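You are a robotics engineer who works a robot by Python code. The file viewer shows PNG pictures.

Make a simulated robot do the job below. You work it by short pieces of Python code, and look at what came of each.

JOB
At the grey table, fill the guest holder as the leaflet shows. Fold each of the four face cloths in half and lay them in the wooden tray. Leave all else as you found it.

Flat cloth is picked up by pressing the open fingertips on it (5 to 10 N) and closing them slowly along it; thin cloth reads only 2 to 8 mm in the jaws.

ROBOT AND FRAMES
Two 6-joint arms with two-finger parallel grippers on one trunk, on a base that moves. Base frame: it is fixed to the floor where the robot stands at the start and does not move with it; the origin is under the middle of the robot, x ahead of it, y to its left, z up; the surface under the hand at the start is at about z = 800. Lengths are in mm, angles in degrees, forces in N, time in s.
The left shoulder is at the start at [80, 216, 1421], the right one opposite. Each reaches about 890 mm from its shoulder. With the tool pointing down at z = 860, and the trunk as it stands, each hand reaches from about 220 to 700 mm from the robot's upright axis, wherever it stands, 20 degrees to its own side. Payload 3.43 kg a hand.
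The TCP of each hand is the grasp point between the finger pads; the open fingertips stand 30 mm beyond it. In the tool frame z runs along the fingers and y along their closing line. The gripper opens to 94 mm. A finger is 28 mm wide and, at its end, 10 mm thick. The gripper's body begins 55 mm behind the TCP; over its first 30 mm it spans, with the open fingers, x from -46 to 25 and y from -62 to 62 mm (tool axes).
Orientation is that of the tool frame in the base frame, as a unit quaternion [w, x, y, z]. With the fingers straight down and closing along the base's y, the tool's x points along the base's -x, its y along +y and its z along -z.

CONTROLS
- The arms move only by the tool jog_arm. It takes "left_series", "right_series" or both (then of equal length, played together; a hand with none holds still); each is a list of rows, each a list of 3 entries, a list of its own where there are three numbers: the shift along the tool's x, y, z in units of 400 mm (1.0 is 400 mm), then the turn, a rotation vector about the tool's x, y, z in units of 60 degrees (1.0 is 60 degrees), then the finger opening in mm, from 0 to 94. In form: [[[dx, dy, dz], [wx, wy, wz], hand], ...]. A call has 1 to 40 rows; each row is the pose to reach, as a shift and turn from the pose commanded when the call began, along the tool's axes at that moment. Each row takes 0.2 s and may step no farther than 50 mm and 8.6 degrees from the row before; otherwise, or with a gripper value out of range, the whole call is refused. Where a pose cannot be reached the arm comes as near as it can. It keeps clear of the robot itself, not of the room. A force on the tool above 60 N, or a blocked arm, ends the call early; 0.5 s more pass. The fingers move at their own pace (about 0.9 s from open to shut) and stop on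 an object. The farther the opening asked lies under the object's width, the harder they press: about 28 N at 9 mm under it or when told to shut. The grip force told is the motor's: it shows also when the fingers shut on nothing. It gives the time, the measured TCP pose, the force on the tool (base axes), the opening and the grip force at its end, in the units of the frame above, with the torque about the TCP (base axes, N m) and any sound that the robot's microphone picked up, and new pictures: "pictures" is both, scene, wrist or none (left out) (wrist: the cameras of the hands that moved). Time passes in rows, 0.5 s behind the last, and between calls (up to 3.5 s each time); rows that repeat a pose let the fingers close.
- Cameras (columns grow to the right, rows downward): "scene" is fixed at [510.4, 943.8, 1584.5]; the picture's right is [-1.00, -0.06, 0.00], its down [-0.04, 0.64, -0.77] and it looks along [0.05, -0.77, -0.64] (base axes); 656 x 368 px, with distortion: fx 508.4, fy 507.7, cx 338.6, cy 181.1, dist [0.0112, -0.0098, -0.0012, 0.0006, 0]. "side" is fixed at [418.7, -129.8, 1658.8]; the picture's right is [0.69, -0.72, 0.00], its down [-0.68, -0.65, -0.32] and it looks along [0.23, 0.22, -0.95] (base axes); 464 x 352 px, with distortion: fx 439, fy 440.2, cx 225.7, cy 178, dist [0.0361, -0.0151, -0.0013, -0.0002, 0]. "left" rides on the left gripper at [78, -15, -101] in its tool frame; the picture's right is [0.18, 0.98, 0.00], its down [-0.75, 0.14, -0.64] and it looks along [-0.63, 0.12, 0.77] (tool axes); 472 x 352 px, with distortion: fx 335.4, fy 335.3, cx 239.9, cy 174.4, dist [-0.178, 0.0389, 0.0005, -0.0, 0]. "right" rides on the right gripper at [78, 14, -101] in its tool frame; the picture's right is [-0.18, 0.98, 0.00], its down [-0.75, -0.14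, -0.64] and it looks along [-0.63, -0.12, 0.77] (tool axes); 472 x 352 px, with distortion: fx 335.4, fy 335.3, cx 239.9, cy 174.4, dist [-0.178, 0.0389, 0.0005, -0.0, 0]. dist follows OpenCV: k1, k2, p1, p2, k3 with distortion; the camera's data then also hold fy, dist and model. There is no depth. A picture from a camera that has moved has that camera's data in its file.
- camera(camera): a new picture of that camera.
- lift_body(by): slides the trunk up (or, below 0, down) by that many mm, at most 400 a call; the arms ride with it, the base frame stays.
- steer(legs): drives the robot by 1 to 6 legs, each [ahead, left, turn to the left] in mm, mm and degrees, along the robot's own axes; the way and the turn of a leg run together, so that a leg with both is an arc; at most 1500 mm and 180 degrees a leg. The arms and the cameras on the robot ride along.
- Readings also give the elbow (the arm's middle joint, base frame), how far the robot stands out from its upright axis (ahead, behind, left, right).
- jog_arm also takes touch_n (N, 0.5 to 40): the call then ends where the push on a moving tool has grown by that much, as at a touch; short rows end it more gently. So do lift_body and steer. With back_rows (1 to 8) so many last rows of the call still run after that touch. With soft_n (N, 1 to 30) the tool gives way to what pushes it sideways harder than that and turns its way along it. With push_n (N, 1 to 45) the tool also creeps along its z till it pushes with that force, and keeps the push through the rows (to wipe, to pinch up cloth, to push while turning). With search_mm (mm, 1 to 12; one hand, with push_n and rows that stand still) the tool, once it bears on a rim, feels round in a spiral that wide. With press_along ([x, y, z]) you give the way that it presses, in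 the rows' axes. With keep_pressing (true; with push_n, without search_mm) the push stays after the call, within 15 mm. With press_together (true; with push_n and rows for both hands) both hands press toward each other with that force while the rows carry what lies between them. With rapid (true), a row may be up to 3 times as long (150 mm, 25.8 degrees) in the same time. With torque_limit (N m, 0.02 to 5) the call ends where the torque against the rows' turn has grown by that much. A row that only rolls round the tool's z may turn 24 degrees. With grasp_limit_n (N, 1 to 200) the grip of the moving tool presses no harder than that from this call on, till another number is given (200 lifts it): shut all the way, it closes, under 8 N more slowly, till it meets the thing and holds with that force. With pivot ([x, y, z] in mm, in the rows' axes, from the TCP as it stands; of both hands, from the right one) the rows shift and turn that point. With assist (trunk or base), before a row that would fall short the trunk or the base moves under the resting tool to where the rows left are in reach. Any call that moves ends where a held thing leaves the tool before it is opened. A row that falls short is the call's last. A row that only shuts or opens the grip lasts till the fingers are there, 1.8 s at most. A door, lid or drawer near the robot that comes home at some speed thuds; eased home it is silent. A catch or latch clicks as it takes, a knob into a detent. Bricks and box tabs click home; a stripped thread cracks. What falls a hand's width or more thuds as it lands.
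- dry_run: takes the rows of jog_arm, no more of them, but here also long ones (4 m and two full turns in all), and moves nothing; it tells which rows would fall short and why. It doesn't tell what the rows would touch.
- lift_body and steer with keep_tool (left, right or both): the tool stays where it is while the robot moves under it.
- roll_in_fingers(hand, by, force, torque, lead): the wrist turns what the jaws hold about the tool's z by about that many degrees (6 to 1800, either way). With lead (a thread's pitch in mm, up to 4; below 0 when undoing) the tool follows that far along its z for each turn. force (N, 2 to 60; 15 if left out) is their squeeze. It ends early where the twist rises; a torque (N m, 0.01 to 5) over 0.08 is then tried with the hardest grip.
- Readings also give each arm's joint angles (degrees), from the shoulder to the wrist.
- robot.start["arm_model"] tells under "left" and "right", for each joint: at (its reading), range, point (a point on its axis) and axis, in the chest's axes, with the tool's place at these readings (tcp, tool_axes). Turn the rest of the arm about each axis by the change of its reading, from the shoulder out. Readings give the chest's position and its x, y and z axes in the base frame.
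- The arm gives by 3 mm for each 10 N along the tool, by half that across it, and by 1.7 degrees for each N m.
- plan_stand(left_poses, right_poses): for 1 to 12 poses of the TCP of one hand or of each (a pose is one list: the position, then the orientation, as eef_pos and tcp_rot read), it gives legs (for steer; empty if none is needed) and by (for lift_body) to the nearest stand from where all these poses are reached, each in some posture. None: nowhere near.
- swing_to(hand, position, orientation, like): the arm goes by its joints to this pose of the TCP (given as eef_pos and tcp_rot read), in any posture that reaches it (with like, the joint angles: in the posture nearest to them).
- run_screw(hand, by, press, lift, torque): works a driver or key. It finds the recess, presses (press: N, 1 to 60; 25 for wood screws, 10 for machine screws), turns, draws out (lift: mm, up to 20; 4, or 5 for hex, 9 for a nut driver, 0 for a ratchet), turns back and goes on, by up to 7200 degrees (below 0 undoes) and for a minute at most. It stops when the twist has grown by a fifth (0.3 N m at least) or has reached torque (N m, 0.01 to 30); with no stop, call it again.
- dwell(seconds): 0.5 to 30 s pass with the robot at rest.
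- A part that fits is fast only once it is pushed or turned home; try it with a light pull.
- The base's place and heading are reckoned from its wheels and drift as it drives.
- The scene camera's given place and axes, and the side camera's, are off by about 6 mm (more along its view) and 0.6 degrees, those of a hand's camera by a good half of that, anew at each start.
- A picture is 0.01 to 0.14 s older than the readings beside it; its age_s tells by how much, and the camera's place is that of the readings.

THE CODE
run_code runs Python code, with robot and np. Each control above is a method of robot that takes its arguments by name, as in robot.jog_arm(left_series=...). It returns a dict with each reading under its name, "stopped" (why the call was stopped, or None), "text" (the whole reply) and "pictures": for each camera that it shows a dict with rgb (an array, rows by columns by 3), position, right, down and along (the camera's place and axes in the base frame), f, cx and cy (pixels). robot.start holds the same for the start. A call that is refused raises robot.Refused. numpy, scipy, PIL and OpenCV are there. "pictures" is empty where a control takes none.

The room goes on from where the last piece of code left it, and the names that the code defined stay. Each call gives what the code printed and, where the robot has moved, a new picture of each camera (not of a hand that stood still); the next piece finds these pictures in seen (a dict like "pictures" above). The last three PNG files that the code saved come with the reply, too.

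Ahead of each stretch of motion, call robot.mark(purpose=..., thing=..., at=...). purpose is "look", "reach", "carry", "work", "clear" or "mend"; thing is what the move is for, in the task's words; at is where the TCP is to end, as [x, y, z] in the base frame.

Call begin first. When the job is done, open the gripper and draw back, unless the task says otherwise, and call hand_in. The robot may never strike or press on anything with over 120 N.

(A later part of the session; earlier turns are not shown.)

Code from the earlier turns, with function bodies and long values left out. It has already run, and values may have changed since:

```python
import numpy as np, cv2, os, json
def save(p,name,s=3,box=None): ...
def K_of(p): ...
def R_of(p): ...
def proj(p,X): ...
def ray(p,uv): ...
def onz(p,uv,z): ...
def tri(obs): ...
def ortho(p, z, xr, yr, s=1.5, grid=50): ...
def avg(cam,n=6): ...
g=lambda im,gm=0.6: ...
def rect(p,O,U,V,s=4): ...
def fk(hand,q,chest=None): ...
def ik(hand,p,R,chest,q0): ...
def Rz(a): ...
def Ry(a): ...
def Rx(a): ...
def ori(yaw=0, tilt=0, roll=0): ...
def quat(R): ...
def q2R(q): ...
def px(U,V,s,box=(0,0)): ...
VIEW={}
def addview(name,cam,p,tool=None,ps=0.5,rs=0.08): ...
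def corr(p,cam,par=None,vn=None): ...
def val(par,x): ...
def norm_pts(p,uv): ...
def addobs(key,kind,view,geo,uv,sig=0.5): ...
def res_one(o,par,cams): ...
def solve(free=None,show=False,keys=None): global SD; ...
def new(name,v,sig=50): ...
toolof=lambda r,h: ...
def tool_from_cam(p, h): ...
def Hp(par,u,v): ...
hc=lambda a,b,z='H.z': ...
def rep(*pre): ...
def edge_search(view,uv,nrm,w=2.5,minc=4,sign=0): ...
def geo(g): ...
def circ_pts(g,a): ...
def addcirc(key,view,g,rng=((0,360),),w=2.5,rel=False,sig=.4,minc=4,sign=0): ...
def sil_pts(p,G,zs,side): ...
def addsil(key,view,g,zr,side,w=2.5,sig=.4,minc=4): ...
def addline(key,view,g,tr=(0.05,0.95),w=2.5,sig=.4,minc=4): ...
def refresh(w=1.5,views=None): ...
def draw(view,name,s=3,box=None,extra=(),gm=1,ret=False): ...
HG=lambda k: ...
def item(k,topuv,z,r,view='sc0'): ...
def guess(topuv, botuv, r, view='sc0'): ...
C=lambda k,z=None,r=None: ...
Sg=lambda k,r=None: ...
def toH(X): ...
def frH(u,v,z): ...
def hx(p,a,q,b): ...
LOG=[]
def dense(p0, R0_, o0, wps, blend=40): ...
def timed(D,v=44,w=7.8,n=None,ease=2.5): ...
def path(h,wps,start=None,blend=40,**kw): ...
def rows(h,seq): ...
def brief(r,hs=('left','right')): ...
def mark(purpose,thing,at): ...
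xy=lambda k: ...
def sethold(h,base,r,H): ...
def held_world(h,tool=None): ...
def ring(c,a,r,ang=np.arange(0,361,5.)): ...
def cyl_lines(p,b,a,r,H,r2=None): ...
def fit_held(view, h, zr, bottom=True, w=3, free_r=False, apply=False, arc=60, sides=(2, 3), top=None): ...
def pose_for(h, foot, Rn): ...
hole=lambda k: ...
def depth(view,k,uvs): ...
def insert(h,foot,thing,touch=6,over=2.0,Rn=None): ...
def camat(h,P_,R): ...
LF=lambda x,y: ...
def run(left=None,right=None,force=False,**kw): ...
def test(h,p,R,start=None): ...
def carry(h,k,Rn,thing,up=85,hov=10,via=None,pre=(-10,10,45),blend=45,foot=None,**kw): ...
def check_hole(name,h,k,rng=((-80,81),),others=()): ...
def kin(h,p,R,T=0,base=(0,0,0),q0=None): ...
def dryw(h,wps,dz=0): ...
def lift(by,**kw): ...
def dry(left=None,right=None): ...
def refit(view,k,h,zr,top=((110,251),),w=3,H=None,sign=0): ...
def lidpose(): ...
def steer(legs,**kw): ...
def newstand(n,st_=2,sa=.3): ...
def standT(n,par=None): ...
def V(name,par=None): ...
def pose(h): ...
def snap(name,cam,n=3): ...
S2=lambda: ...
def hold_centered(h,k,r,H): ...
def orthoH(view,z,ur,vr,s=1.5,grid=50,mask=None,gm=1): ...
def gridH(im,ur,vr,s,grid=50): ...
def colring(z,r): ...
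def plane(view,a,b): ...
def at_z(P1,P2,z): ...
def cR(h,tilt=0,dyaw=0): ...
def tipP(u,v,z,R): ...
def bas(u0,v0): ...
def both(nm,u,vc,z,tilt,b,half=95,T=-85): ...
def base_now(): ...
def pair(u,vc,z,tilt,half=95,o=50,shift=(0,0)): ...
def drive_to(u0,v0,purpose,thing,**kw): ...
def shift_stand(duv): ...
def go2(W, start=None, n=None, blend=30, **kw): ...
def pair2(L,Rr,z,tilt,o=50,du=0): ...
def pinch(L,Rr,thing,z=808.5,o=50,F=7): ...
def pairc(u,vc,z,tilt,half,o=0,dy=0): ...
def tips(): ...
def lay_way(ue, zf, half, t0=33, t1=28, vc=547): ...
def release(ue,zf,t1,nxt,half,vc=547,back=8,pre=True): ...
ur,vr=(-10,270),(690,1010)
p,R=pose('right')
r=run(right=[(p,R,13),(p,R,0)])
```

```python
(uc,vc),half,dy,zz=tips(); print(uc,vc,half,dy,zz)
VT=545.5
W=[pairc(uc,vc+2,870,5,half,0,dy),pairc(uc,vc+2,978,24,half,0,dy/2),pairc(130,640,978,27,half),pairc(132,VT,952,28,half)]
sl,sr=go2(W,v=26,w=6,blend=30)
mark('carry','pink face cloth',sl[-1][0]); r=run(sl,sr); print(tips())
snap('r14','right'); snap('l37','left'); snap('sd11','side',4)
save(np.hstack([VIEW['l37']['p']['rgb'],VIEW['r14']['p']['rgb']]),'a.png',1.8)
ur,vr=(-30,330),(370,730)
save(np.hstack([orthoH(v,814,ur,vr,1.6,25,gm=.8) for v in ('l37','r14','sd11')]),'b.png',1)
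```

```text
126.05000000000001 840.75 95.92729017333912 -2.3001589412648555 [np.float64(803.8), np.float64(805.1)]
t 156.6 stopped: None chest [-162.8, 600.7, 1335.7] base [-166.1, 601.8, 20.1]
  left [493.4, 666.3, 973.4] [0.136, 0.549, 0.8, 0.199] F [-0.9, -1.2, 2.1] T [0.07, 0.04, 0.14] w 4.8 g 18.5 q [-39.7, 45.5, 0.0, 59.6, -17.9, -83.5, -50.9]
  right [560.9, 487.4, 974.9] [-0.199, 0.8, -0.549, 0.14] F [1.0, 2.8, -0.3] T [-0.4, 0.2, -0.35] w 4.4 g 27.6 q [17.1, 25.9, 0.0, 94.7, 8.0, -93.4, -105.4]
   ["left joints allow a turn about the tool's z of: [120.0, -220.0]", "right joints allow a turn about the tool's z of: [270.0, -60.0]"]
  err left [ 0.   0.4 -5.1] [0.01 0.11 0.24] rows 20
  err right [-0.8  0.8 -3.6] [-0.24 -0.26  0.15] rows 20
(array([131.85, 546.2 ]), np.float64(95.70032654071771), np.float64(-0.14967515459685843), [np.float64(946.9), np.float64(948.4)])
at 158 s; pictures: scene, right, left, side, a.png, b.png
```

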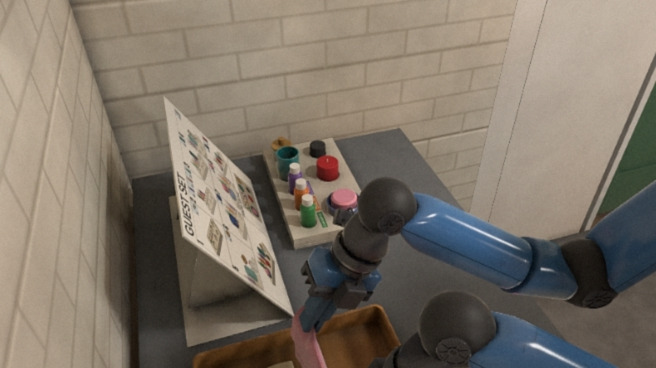

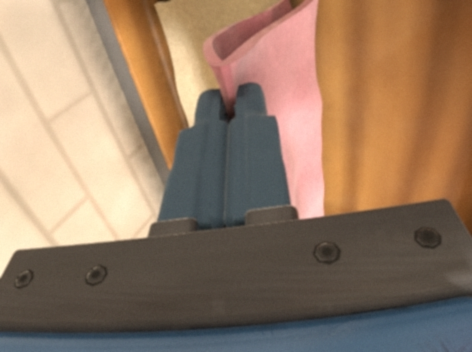

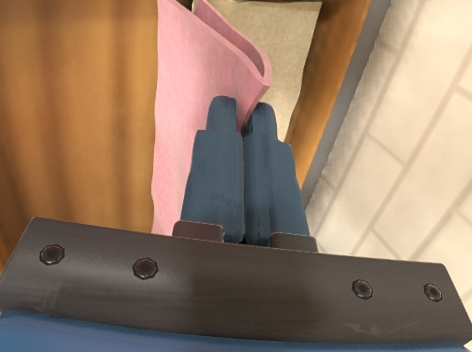

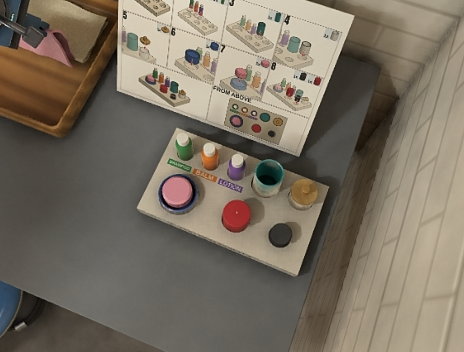

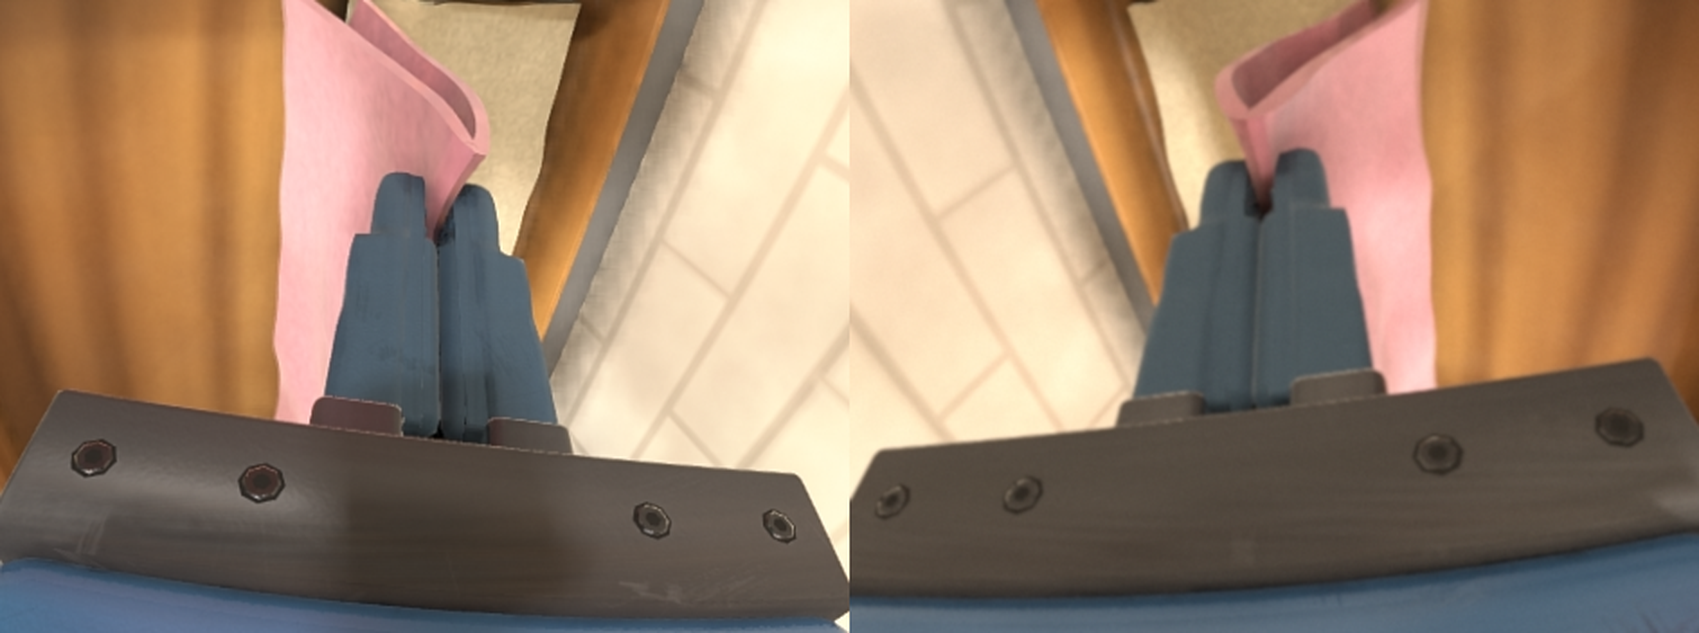

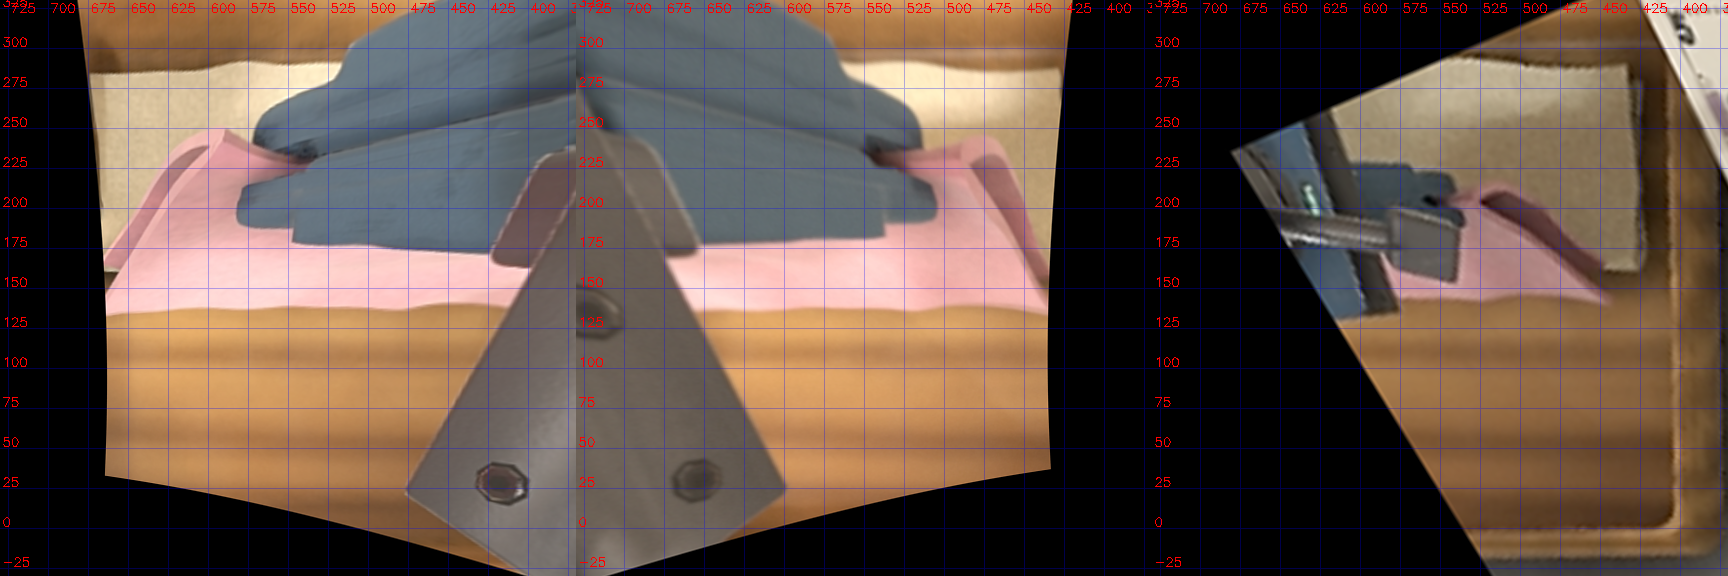

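```python
def lay_way(ue,zf,half,t0,t1,vc,run_=102):
    prof=[(102,116),(91,105),(66,81),(37,50),(14,24),(4,14),(0,13)]
    return [pairc(ue+a*run_/102,vc,zf+b,t0+(t1-t0)*min(1,i/4),half) for i,(a,b) in enumerate(prof)]
W=lay_way(35,808,half,28,15,VT)
sl,sr=go2(W,v=18,w=5,blend=12)
mark('carry','pink face cloth',sl[-1][0]); r=run(sl,sr); print(tips())
snap('r15','right'); snap('l38','left')
save(np.hstack([VIEW['l38']['p']['rgb'],VIEW['r15']['p']['rgb']]),'a.png',1.8)
```

```text
t 161.2 stopped: None chest [-163.1, 600.5, 1335.7] base [-166.1, 601.7, 20.1]
  left [409.0, 634.4, 851.2] [0.075, 0.563, 0.816, 0.109] F [2.8, -1.7, -1.1] T [0.23, 0.14, 0.07] w 4.8 g 18.2 q [-42.7, 36.5, 0.0, 57.1, -10.4, -82.5, -46.5]
  right [476.9, 454.1, 849.2] [-0.11, 0.816, -0.562, 0.074] F [1.2, 0.9, 0.0] T [-0.12, 0.07, 0.0] w 4.4 g 28.0 q [19.2, 14.3, 0.0, 92.0, 5.3, -92.0, -108.9]
   ["left joints allow a turn about the tool's z of: [120.0, -210.0]", "right joints allow a turn about the tool's z of: [280.0, -60.0]"]
  err left [0.4 0.8 1.2] [ 0.09 -0.18 -0.05] rows 12
  err right [-0.  -0.2 -0.8] [ 0.24 -0.17  0.06] rows 12
(array([ 35.35, 545.75]), np.float64(96.2506363615327), np.float64(-0.2083473708062015), [np.float64(822.3), np.float64(820.3)])
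at 161 s; pictures: scene, right, left, side, a.png
```

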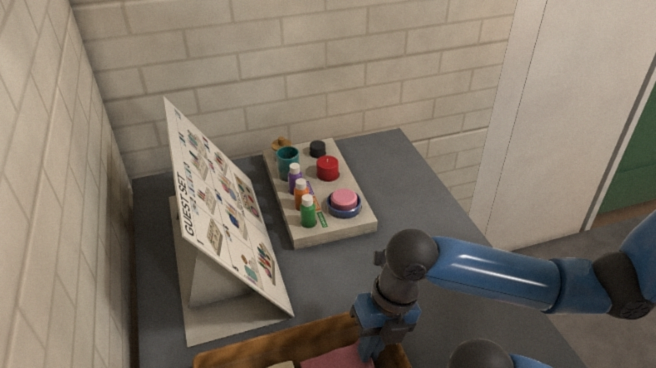

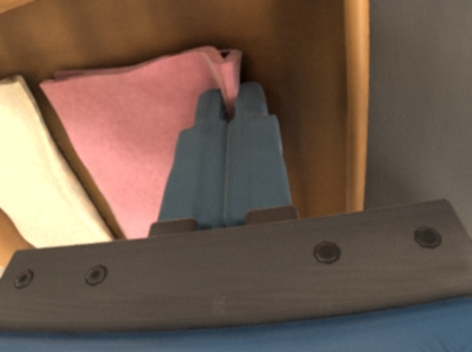

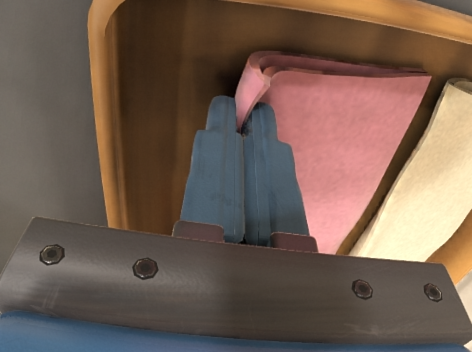

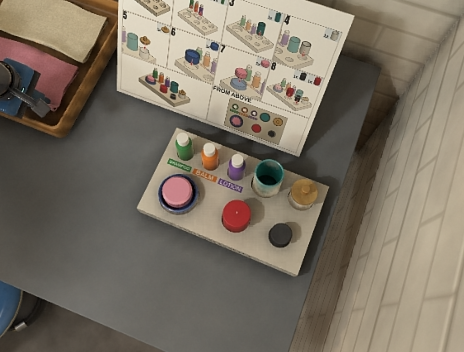

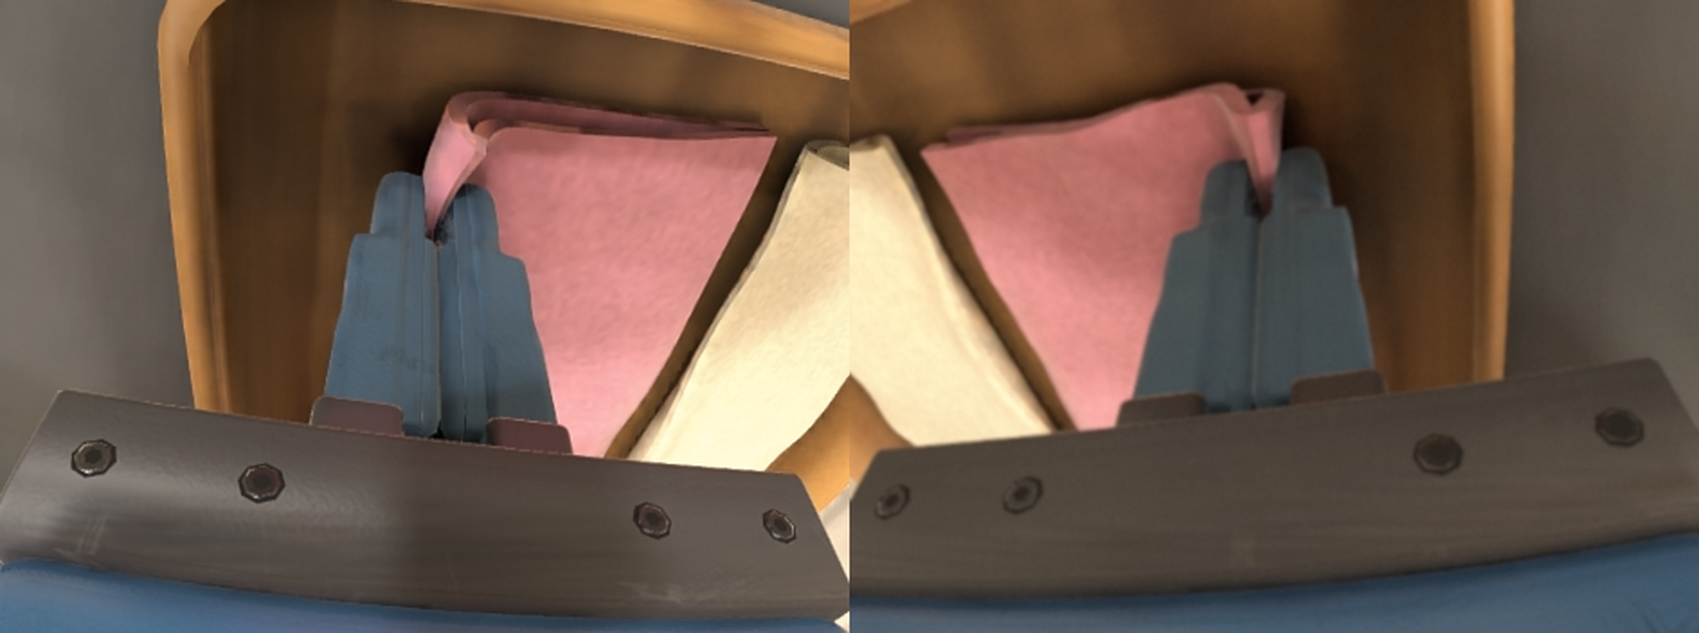

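```python
def release(ue,zf,t1,nxt,half,vc,back=22,v=38):
    S=[[],[]]
    for u,z,o in [(ue,zf+14,14),(ue,zf+16,24),(ue,zf+16,24)]:
        w=pairc(u,vc,z,t1,half,o); S[0].append(w[0]); S[1].append(w[1])
    W=[pairc(ue-back,vc,zf+50,t1,half,26)]+nxt
    a,b=go2(W,start=[S[0][-1],S[1][-1]],v=v,blend=22)
    return S[0]+a,S[1]+b
sl,sr=release(35,808,15,[pairc(20,560,900,17,95,32),pairc(-70,800,900,18,95,50),pairc(-165,1019,864,7,95,50)],half,VT,back=8)
print(len(sl),dry(sl,sr)); print(np.array([np.r_[toH(s[0]+30*s[1][:,2]),(s[0]+30*s[1][:,2])[2]] for s in sl]).round().tolist())
mark('reach','teal face cloth',sl[-1][0]); r=run(sl,sr)
snap('r16','right'); snap('l39','left'); snap('sd12','side',4)
ur,vr=(-330,20),(850,1190)
save(np.hstack([orthoH('l39',805,ur,vr,2.4,25),orthoH('r16',805,ur,vr,2.4,25)]),'a.png',1)
save(g(VIEW['sd12']['p']['rgb'],.7),'c.png',6,(0,0,140,140))
```

```text
21 every row is in reach
[[35.0, 641.0, 822.0], [35.0, 641.0, 824.0], [35.0, 641.0, 824.0], [33.0, 641.0, 834.0], [27.0, 643.0, 859.0], [20.0, 655.0, 891.0], [8.0, 686.0, 900.0], [-4.0, 719.0, 900.0], [-16.0, 752.0, 900.0], [-29.0, 786.0, 900.0], [-42.0, 819.0, 900.0], [-54.0, 852.0, 900.0], [-66.0, 886.0, 900.0], [-80.0, 918.0, 896.0], [-94.0, 951.0, 891.0], [-108.0, 984.0, 885.0], [-122.0, 1016.0, 880.0], [-137.0, 1049.0, 875.0], [-151.0, 1081.0, 869.0], [-161.0, 1104.0, 866.0], [-165.0, 1114.0, 864.0]]
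t 166.5 stopped: None chest [-163.2, 600.7, 1335.7] base [-166.1, 601.7, 20.1]
  left [58.4, 1005.9, 894.4] [0.033, 0.565, 0.823, 0.051] F [2.4, -1.1, 1.5] T [0.12, 0.27, 0.14] w 49.5 g 0.1 q [19.6, -11.5, 0.0, 131.1, 2.3, -112.9, -107.8]
  right [126.5, 829.4, 893.5] [-0.049, 0.821, -0.568, 0.034] F [1.1, -0.1, 0.2] T [0.04, 0.07, -0.03] w 49.5 g 0.1 q [-53.2, 11.9, 0.0, 104.6, -5.8, -112.2, -39.5]
   ["left joints allow a turn about the tool's z of: [60.0, -280.0]", "right joints allow a turn about the tool's z of: [210.0, -130.0]"]
  err left [1.  0.4 0.6] [0.16 0.1  0.22] rows 21
  err right [ 1.5  1.4 -0.3] [-0.07  0.15 -0.2 ] rows 21
at 167 s; pictures: scene, right, left, side, a.png, c.png
```

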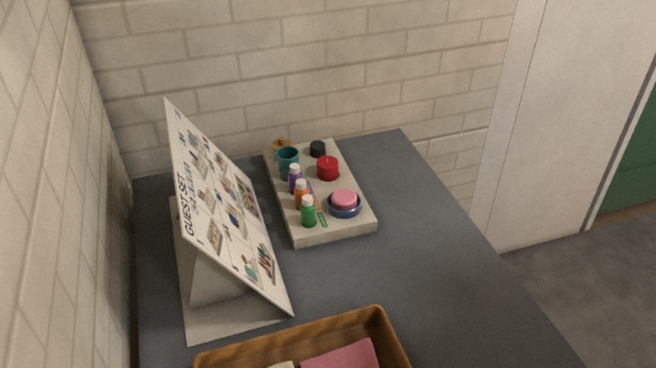

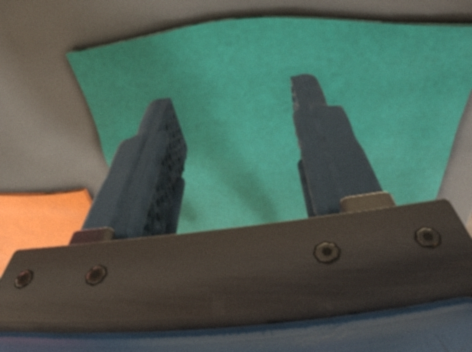

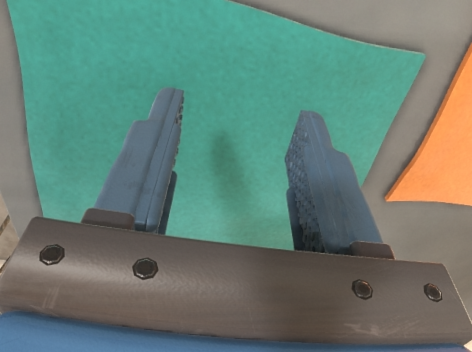

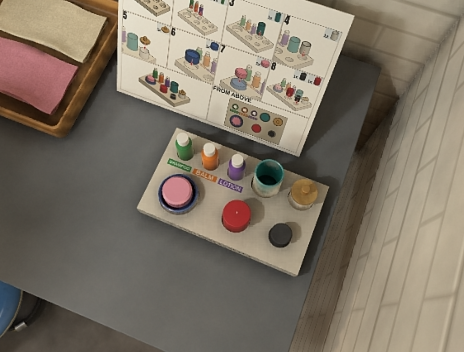

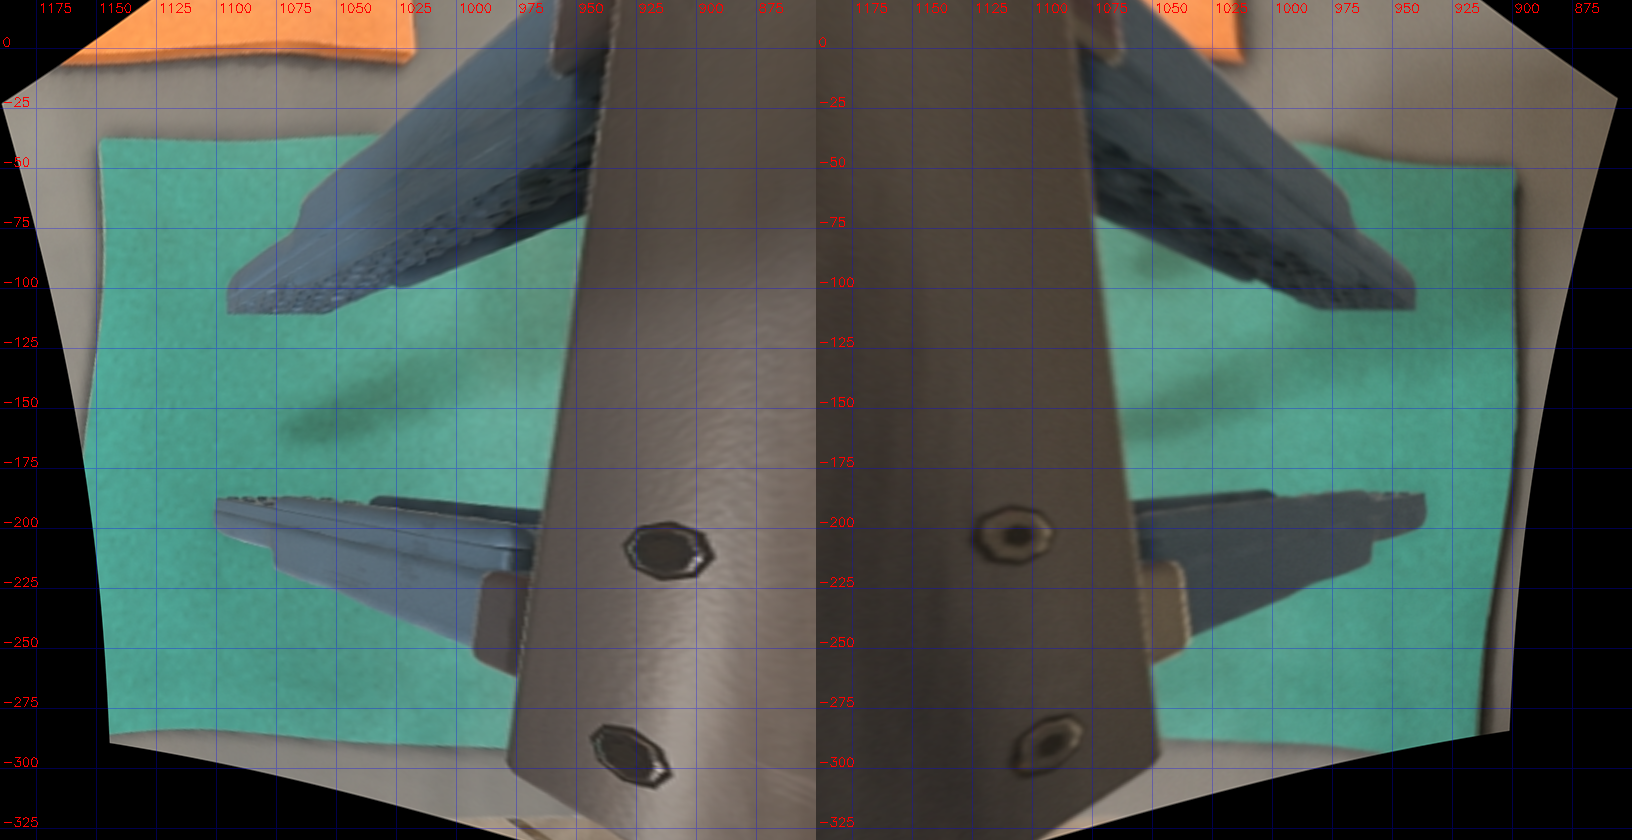

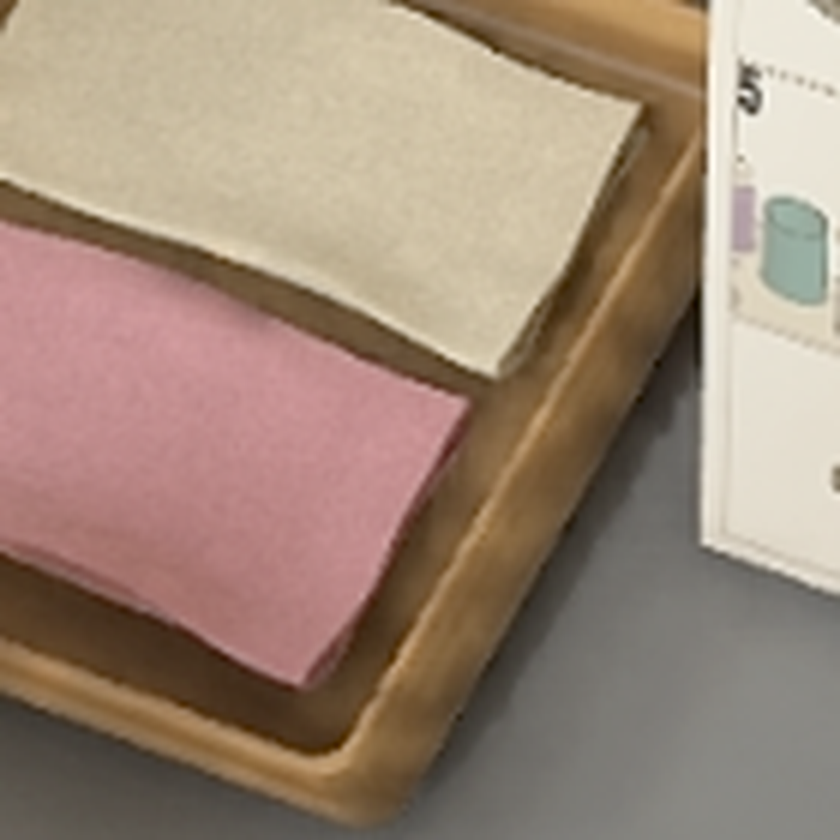

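```python
def pinch(L,Rr,thing,z=807.5,o=50,F=7):
    W=pair2(L,Rr,z,0,o); W0=pair2(L,Rr,z+18,0,o)
    sl,sr=go2([W0,W],v=22,blend=10)
    mark('reach',thing,W[0][0]); run(sl,sr)
    os_=[o]*4+list(range(o-6,13,-6))+[0]
    S=[[pose(h)+(x,) for x in os_] for h in ('left','right')]
    mark('work',thing,W[0][0]-[0,0,4]); r=run(*S,push_n=F)
    for h in ('left','right'): p,R=pose(h); t=p+30*R[:,2]; print(h,'tip',toH(t),round(t[2],1))
    return r
r=pinch((-161.3,1123),(-171,932),'teal face cloth')
snap('r17','right'); snap('l40','left'); ur,vr=(-300,-20),(870,1190)
save(np.hstack([orthoH('l40',805,ur,vr,2.2,25),orthoH('r17',805,ur,vr,2.2,25)]),'a.png',1)
(uc,vc),half,dy,zz=tips(); print(uc,vc,half,dy,zz)
W=[pairc(uc+3,vc,858,9,half,0,dy),pairc(uc+30,vc-10,925,21,half,0,dy/2),pairc(uc+85,vc-90,978,31,half),pairc(60,700,978,28,half),pairc(132,VT,958,28,half)]
sl,sr=go2(W,v=28,w=6,blend=40); print(len(sl),dry(sl,sr))
print(np.array([np.r_[toH(s[0]+30*s[1][:,2]),(s[0]+30*s[1][:,2])[2]] for s in sr]).round().tolist())
```

```text
t 167.8 stopped: None chest [-163.3, 600.5, 1335.7] base [-166.1, 601.7, 20.1]
  left [61.0, 1016.2, 837.2] [-0.001, 0.591, 0.807, -0.001] F [1.4, -0.5, -0.6] T [0.06, 0.09, 0.09] w 49.5 g 0.0 q [19.3, -9.0, 0.0, 118.3, -0.1, -109.5, -112.0]
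  right [120.0, 834.5, 837.4] [0.001, 0.809, -0.588, 0.001] F [-0.5, 0.2, -0.7] T [0.03, 0.05, -0.14] w 49.5 g 0.1 q [-51.6, 12.5, 0.0, 93.6, 0.0, -106.2, -36.1]
   ["left joints allow a turn about the tool's z of: [60.0, -280.0]", "right joints allow a turn about the tool's z of: [200.0, -130.0]"]
  err left [-0.1 -0.4 -0.3] [-0.02  0.16 -0.38] rows 5
  err right [ 0.  -0.1 -0.1] [-0.16 -0.02  0.04] rows 5
t 176.4 stopped: None chest [-164.2, 599.4, 1335.7] base [-166.1, 601.7, 20.1]
  left [61.1, 1016.1, 833.8] [0.002, 0.591, 0.807, 0.0] F [0.8, 0.6, 7.1] T [0.01, 0.08, 0.13] w 7.3 g 6.0 q [19.5, -9.1, 0.0, 117.7, 0.2, -108.7, -112.2]
  right [118.9, 834.8, 834.0] [-0.003, 0.808, -0.589, 0.001] F [0.1, 0.5, 7.0] T [-0.2, 0.18, -0.12] w 7.0 g 5.8 q [-51.8, 12.4, 0.0, 93.1, -0.1, -105.3, -35.8]
   ["left joints allow a turn about the tool's z of: [60.0, -280.0]", "right joints allow a turn about the tool's z of: [200.0, -130.0]"]
  err left [ 0.1 -0.1 -3.4] [-0.11 -0.34  0.  ] rows 11
  err right [-1.1  0.3 -3.4] [ 0.37 -0.27 -0.16] rows 11
left tip [-161.4 1122.4] 803.8
right tip [-171.8  932.6] 804.0
-166.60000000000002 1027.5 95.04235897745808 -3.136358368332588 [np.float64(803.8), np.float64(804.0)]
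27 every row is in reach
[[-171.0, 933.0, 812.0], [-170.0, 932.0, 831.0], [-165.0, 931.0, 858.0], [-157.0, 928.0, 885.0], [-145.0, 923.0, 910.0], [-131.0, 910.0, 931.0], [-116.0, 891.0, 946.0], [-102.0, 871.0, 959.0], [-88.0, 850.0, 970.0], [-73.0, 828.0, 976.0], [-59.0, 805.0, 978.0], [-46.0, 782.0, 978.0], [-32.0, 759.0, 978.0], [-18.0, 736.0, 978.0], [-4.0, 713.0, 978.0], [10.0, 690.0, 978.0], [23.0, 666.0, 978.0], [37.0, 643.0, 978.0], [51.0, 620.0, 978.0], [64.0, 596.0, 976.0], [75.0, 572.0, 974.0], [87.0, 548.0, 971.0], [98.0, 523.0, 967.0], [109.0, 499.0, 964.0], [121.0, 475.0, 961.0], [129.0, 458.0, 959.0], [132.0, 450.0, 958.0]]
at 176 s; pictures: scene, right, left, side, a.png
```

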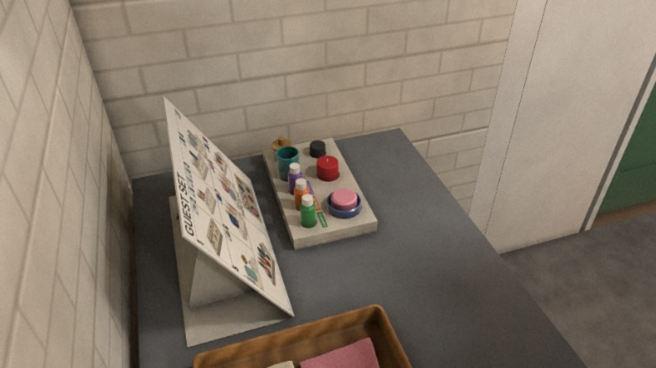

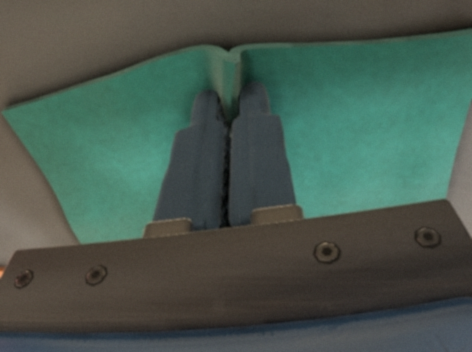

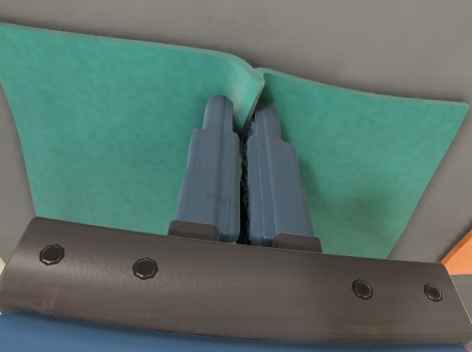

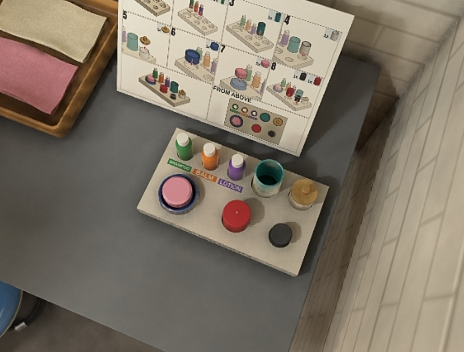

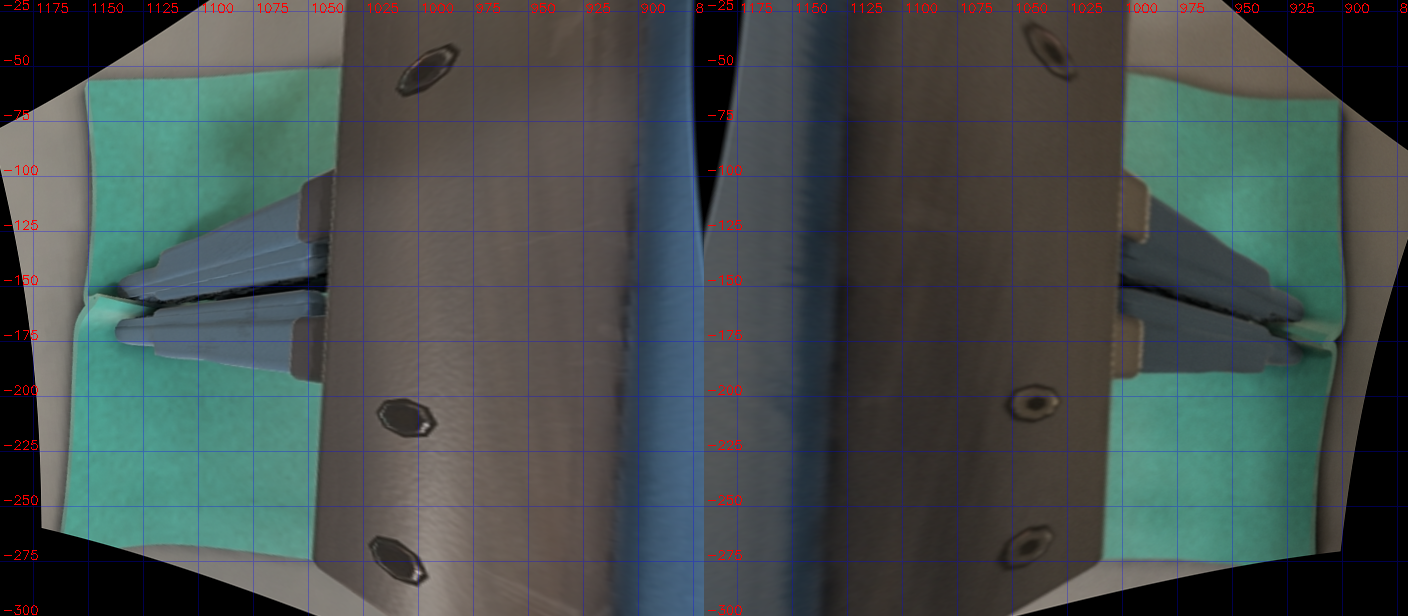

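```python
mark('mend','teal face cloth',pose('left')[0])
r=run([pose('left')+(12,),pose('left')+(0,)],[pose('right')+(12,),pose('right')+(0,)])
assert 3<r['left_width']<6.5 and 3<r['right_width']<6.5 and min(r['left_grip_force'],r['right_grip_force'])>15
(uc,vc),half,dy,zz=tips(); print(uc,vc,half,dy,zz)
W=[pairc(uc+3,vc,858,9,half,0,dy),pairc(uc+30,vc-10,925,21,half,0,dy/2),pairc(uc+85,vc-90,980,31,half),pairc(60,700,980,28,half),pairc(132,VT,962,28,half)]
sl,sr=go2(W,v=28,w=6,blend=40)
mark('carry','teal face cloth',sl[-1][0]); r=run(sl,sr); print(tips())
snap('r18','right'); snap('l41','left'); snap('sd13','side',4)
save(np.hstack([VIEW['l41']['p']['rgb'],VIEW['r18']['p']['rgb']]),'a.png',1.8)
ur,vr=(-30,330),(370,730)
save(np.hstack([orthoH(v,816,ur,vr,1.6,25,gm=.8) for v in ('l41','r18','sd12')]),'b.png',1)
```

```text
t 179.1 stopped: None chest [-163.3, 600.6, 1335.7] base [-166.1, 601.7, 20.1]
  left [61.8, 1016.6, 835.2] [0.002, 0.591, 0.806, -0.002] F [0.1, -0.3, -0.7] T [0.03, -0.03, 0.17] w 4.6 g 27.7 q [19.5, -9.0, 0.0, 118.0, 0.3, -109.1, -112.2]
  right [119.4, 835.5, 835.4] [-0.001, 0.808, -0.589, 0.0] F [-0.3, 1.4, -0.4] T [-0.22, 0.0, -0.14] w 4.6 g 27.9 q [-51.8, 12.5, 0.0, 93.3, -0.1, -105.7, -35.9]
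   ["left joints allow a turn about the tool's z of: [60.0, -280.0]", "right joints allow a turn about the tool's z of: [200.0, -130.0]"]
  err left [0.7 0.5 1.4] [-0.18  0.14 -0.07] rows 2
  err right [0.5 0.7 1.4] [-0.12  0.23  0.  ] rows 2
-165.89999999999998 1027.85 94.89811641966341 -3.2015990320056207 [np.float64(805.2), np.float64(805.4)]
t 185.0 stopped: None chest [-162.9, 600.6, 1335.7] base [-166.1, 601.7, 20.1]
  left [495.0, 665.5, 981.1] [0.135, 0.549, 0.8, 0.201] F [-1.7, 1.1, 0.1] T [-0.25, -0.22, -0.05] w 4.4 g 28.1 q [-39.7, 46.2, 0.0, 59.6, -18.0, -84.3, -51.1]
  right [562.6, 488.4, 984.3] [-0.198, 0.801, -0.548, 0.139] F [1.2, 2.4, 0.8] T [-0.48, 0.17, -0.18] w 4.6 g 27.9 q [17.0, 26.9, 0.0, 94.9, 8.1, -94.9, -105.3]
   ["left joints allow a turn about the tool's z of: [120.0, -220.0]", "right joints allow a turn about the tool's z of: [270.0, -60.0]"]
  err left [ 1.2  0.6 -7.4] [0.26 0.07 0.3 ] rows 27
  err right [ 1.3  0.8 -4.2] [-0.31 -0.11  0.31] rows 27
(array([133.45, 545.75]), np.float64(94.95001316482269), np.float64(0.03017155040391659), [np.float64(954.6), np.float64(957.8)])
at 186 s; pictures: scene, right, left, side, a.png, b.png
```

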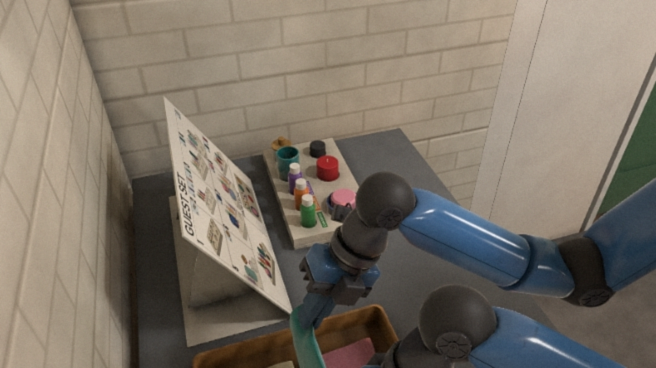

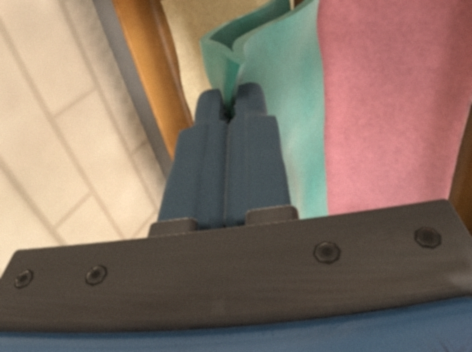

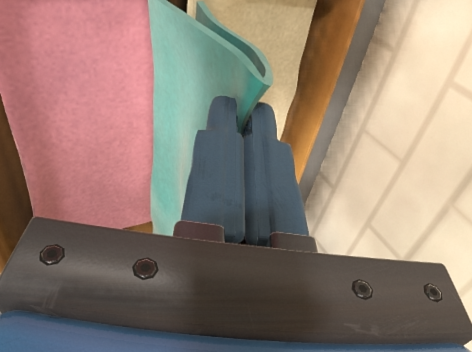

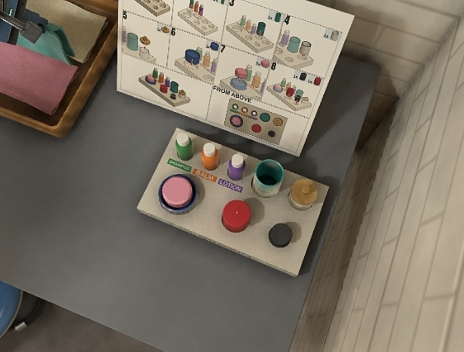

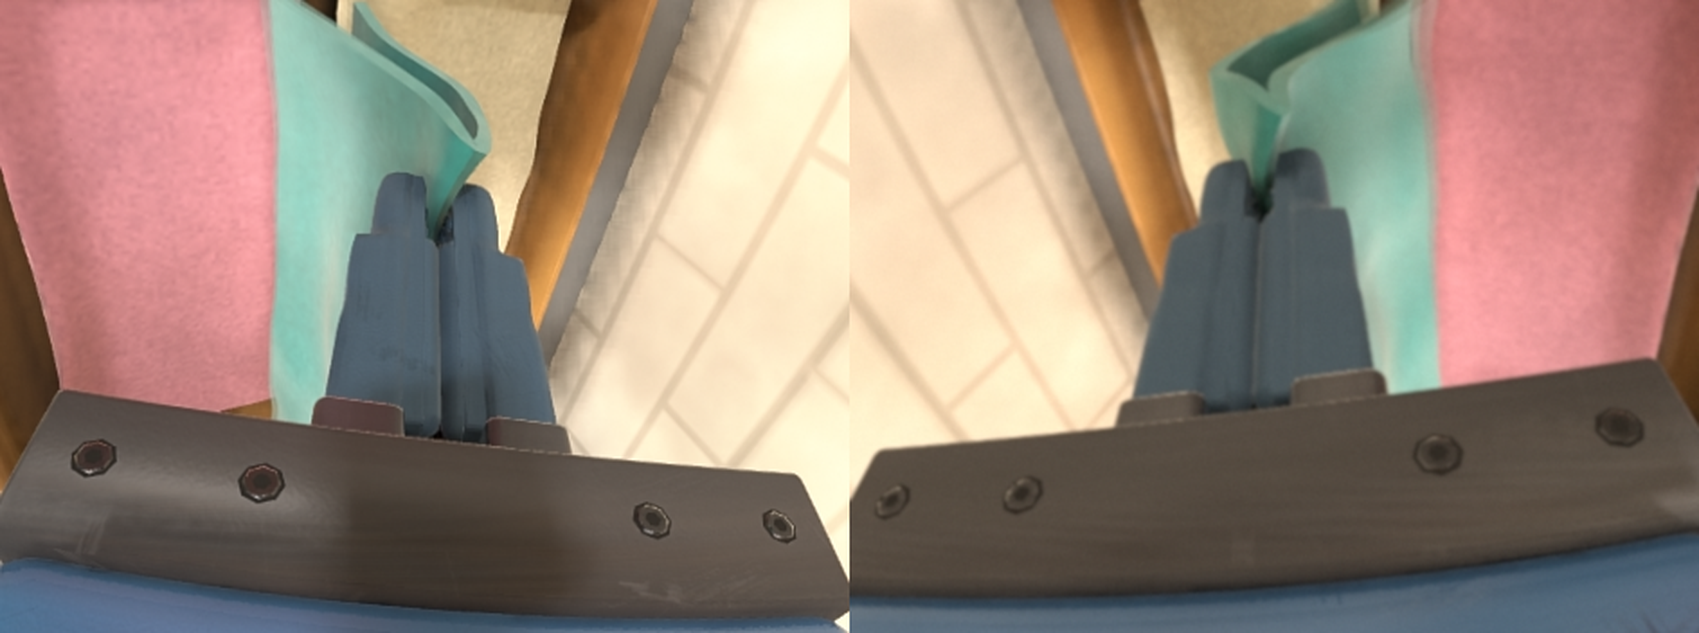

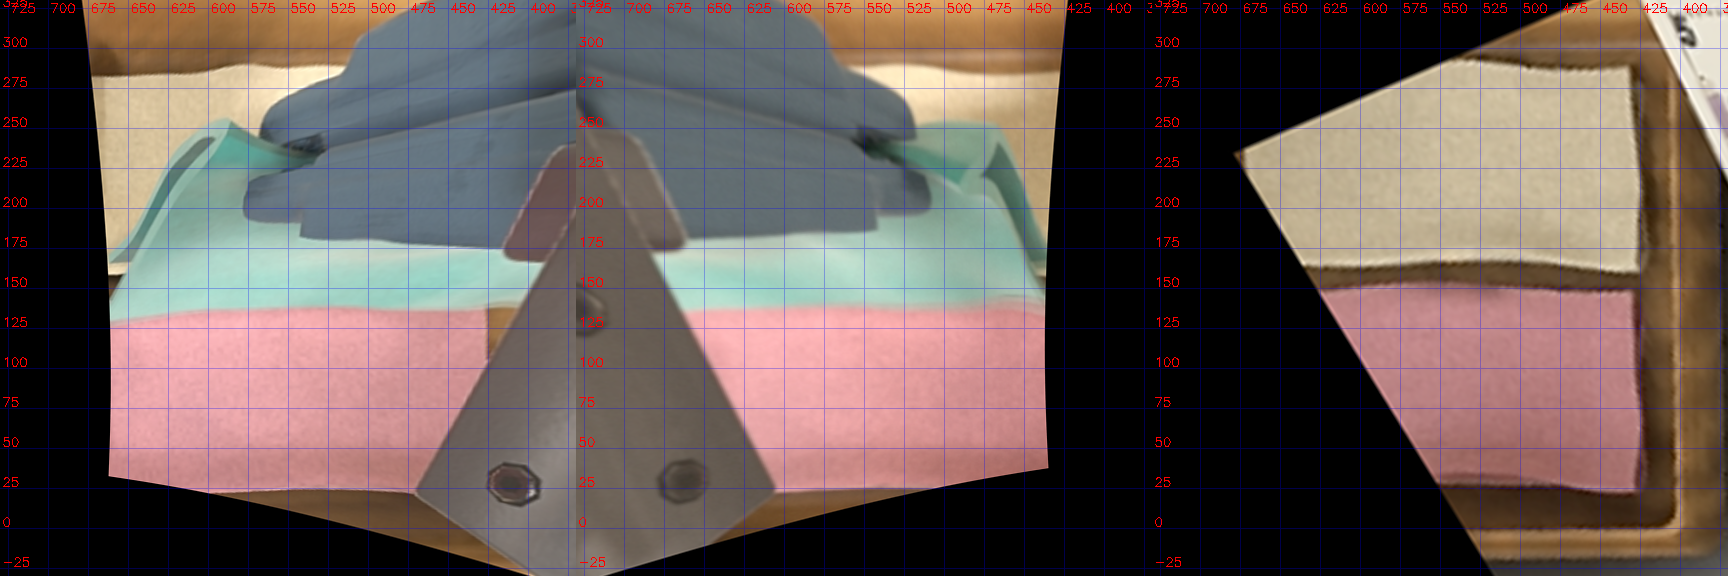

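```python
W=lay_way(32,817,half,28,15,VT,run_=98)
sl,sr=go2(W,v=18,w=5,blend=12)
mark('carry','teal face cloth',sl[-1][0]); r=run(sl,sr); print(tips())
snap('r19','right'); snap('l42','left')
save(np.hstack([VIEW['l42']['p']['rgb'],VIEW['r19']['p']['rgb']]),'a.png',1.8)
```

```text
t 189.1 stopped: None chest [-163.0, 600.5, 1335.7] base [-166.1, 601.7, 20.1]
  left [405.8, 631.1, 859.5] [0.074, 0.563, 0.816, 0.107] F [1.4, 0.5, -0.6] T [0.06, 0.0, 0.1] w 4.4 g 27.9 q [-43.1, 36.1, 0.0, 59.3, -10.4, -84.5, -46.4]
  right [473.7, 454.8, 859.0] [-0.108, 0.816, -0.564, 0.073] F [1.5, 0.5, 2.0] T [-0.09, 0.14, -0.01] w 4.4 g 28.1 q [19.0, 14.1, 0.0, 94.1, 5.0, -94.0, -108.4]
   ["left joints allow a turn about the tool's z of: [120.0, -210.0]", "right joints allow a turn about the tool's z of: [280.0, -60.0]"]
  err left [-0.4 -0.5  0.5] [-0.03  0.04 -0.06] rows 11
  err right [-0.1  0.6  0. ] [ 0.13  0.08 -0.13] rows 11
(array([ 31.75, 545.65]), np.float64(94.45064848903898), np.float64(0.2123179570039312), [np.float64(830.5), np.float64(830.0)])
at 189 s; pictures: scene, right, left, side, a.png
```

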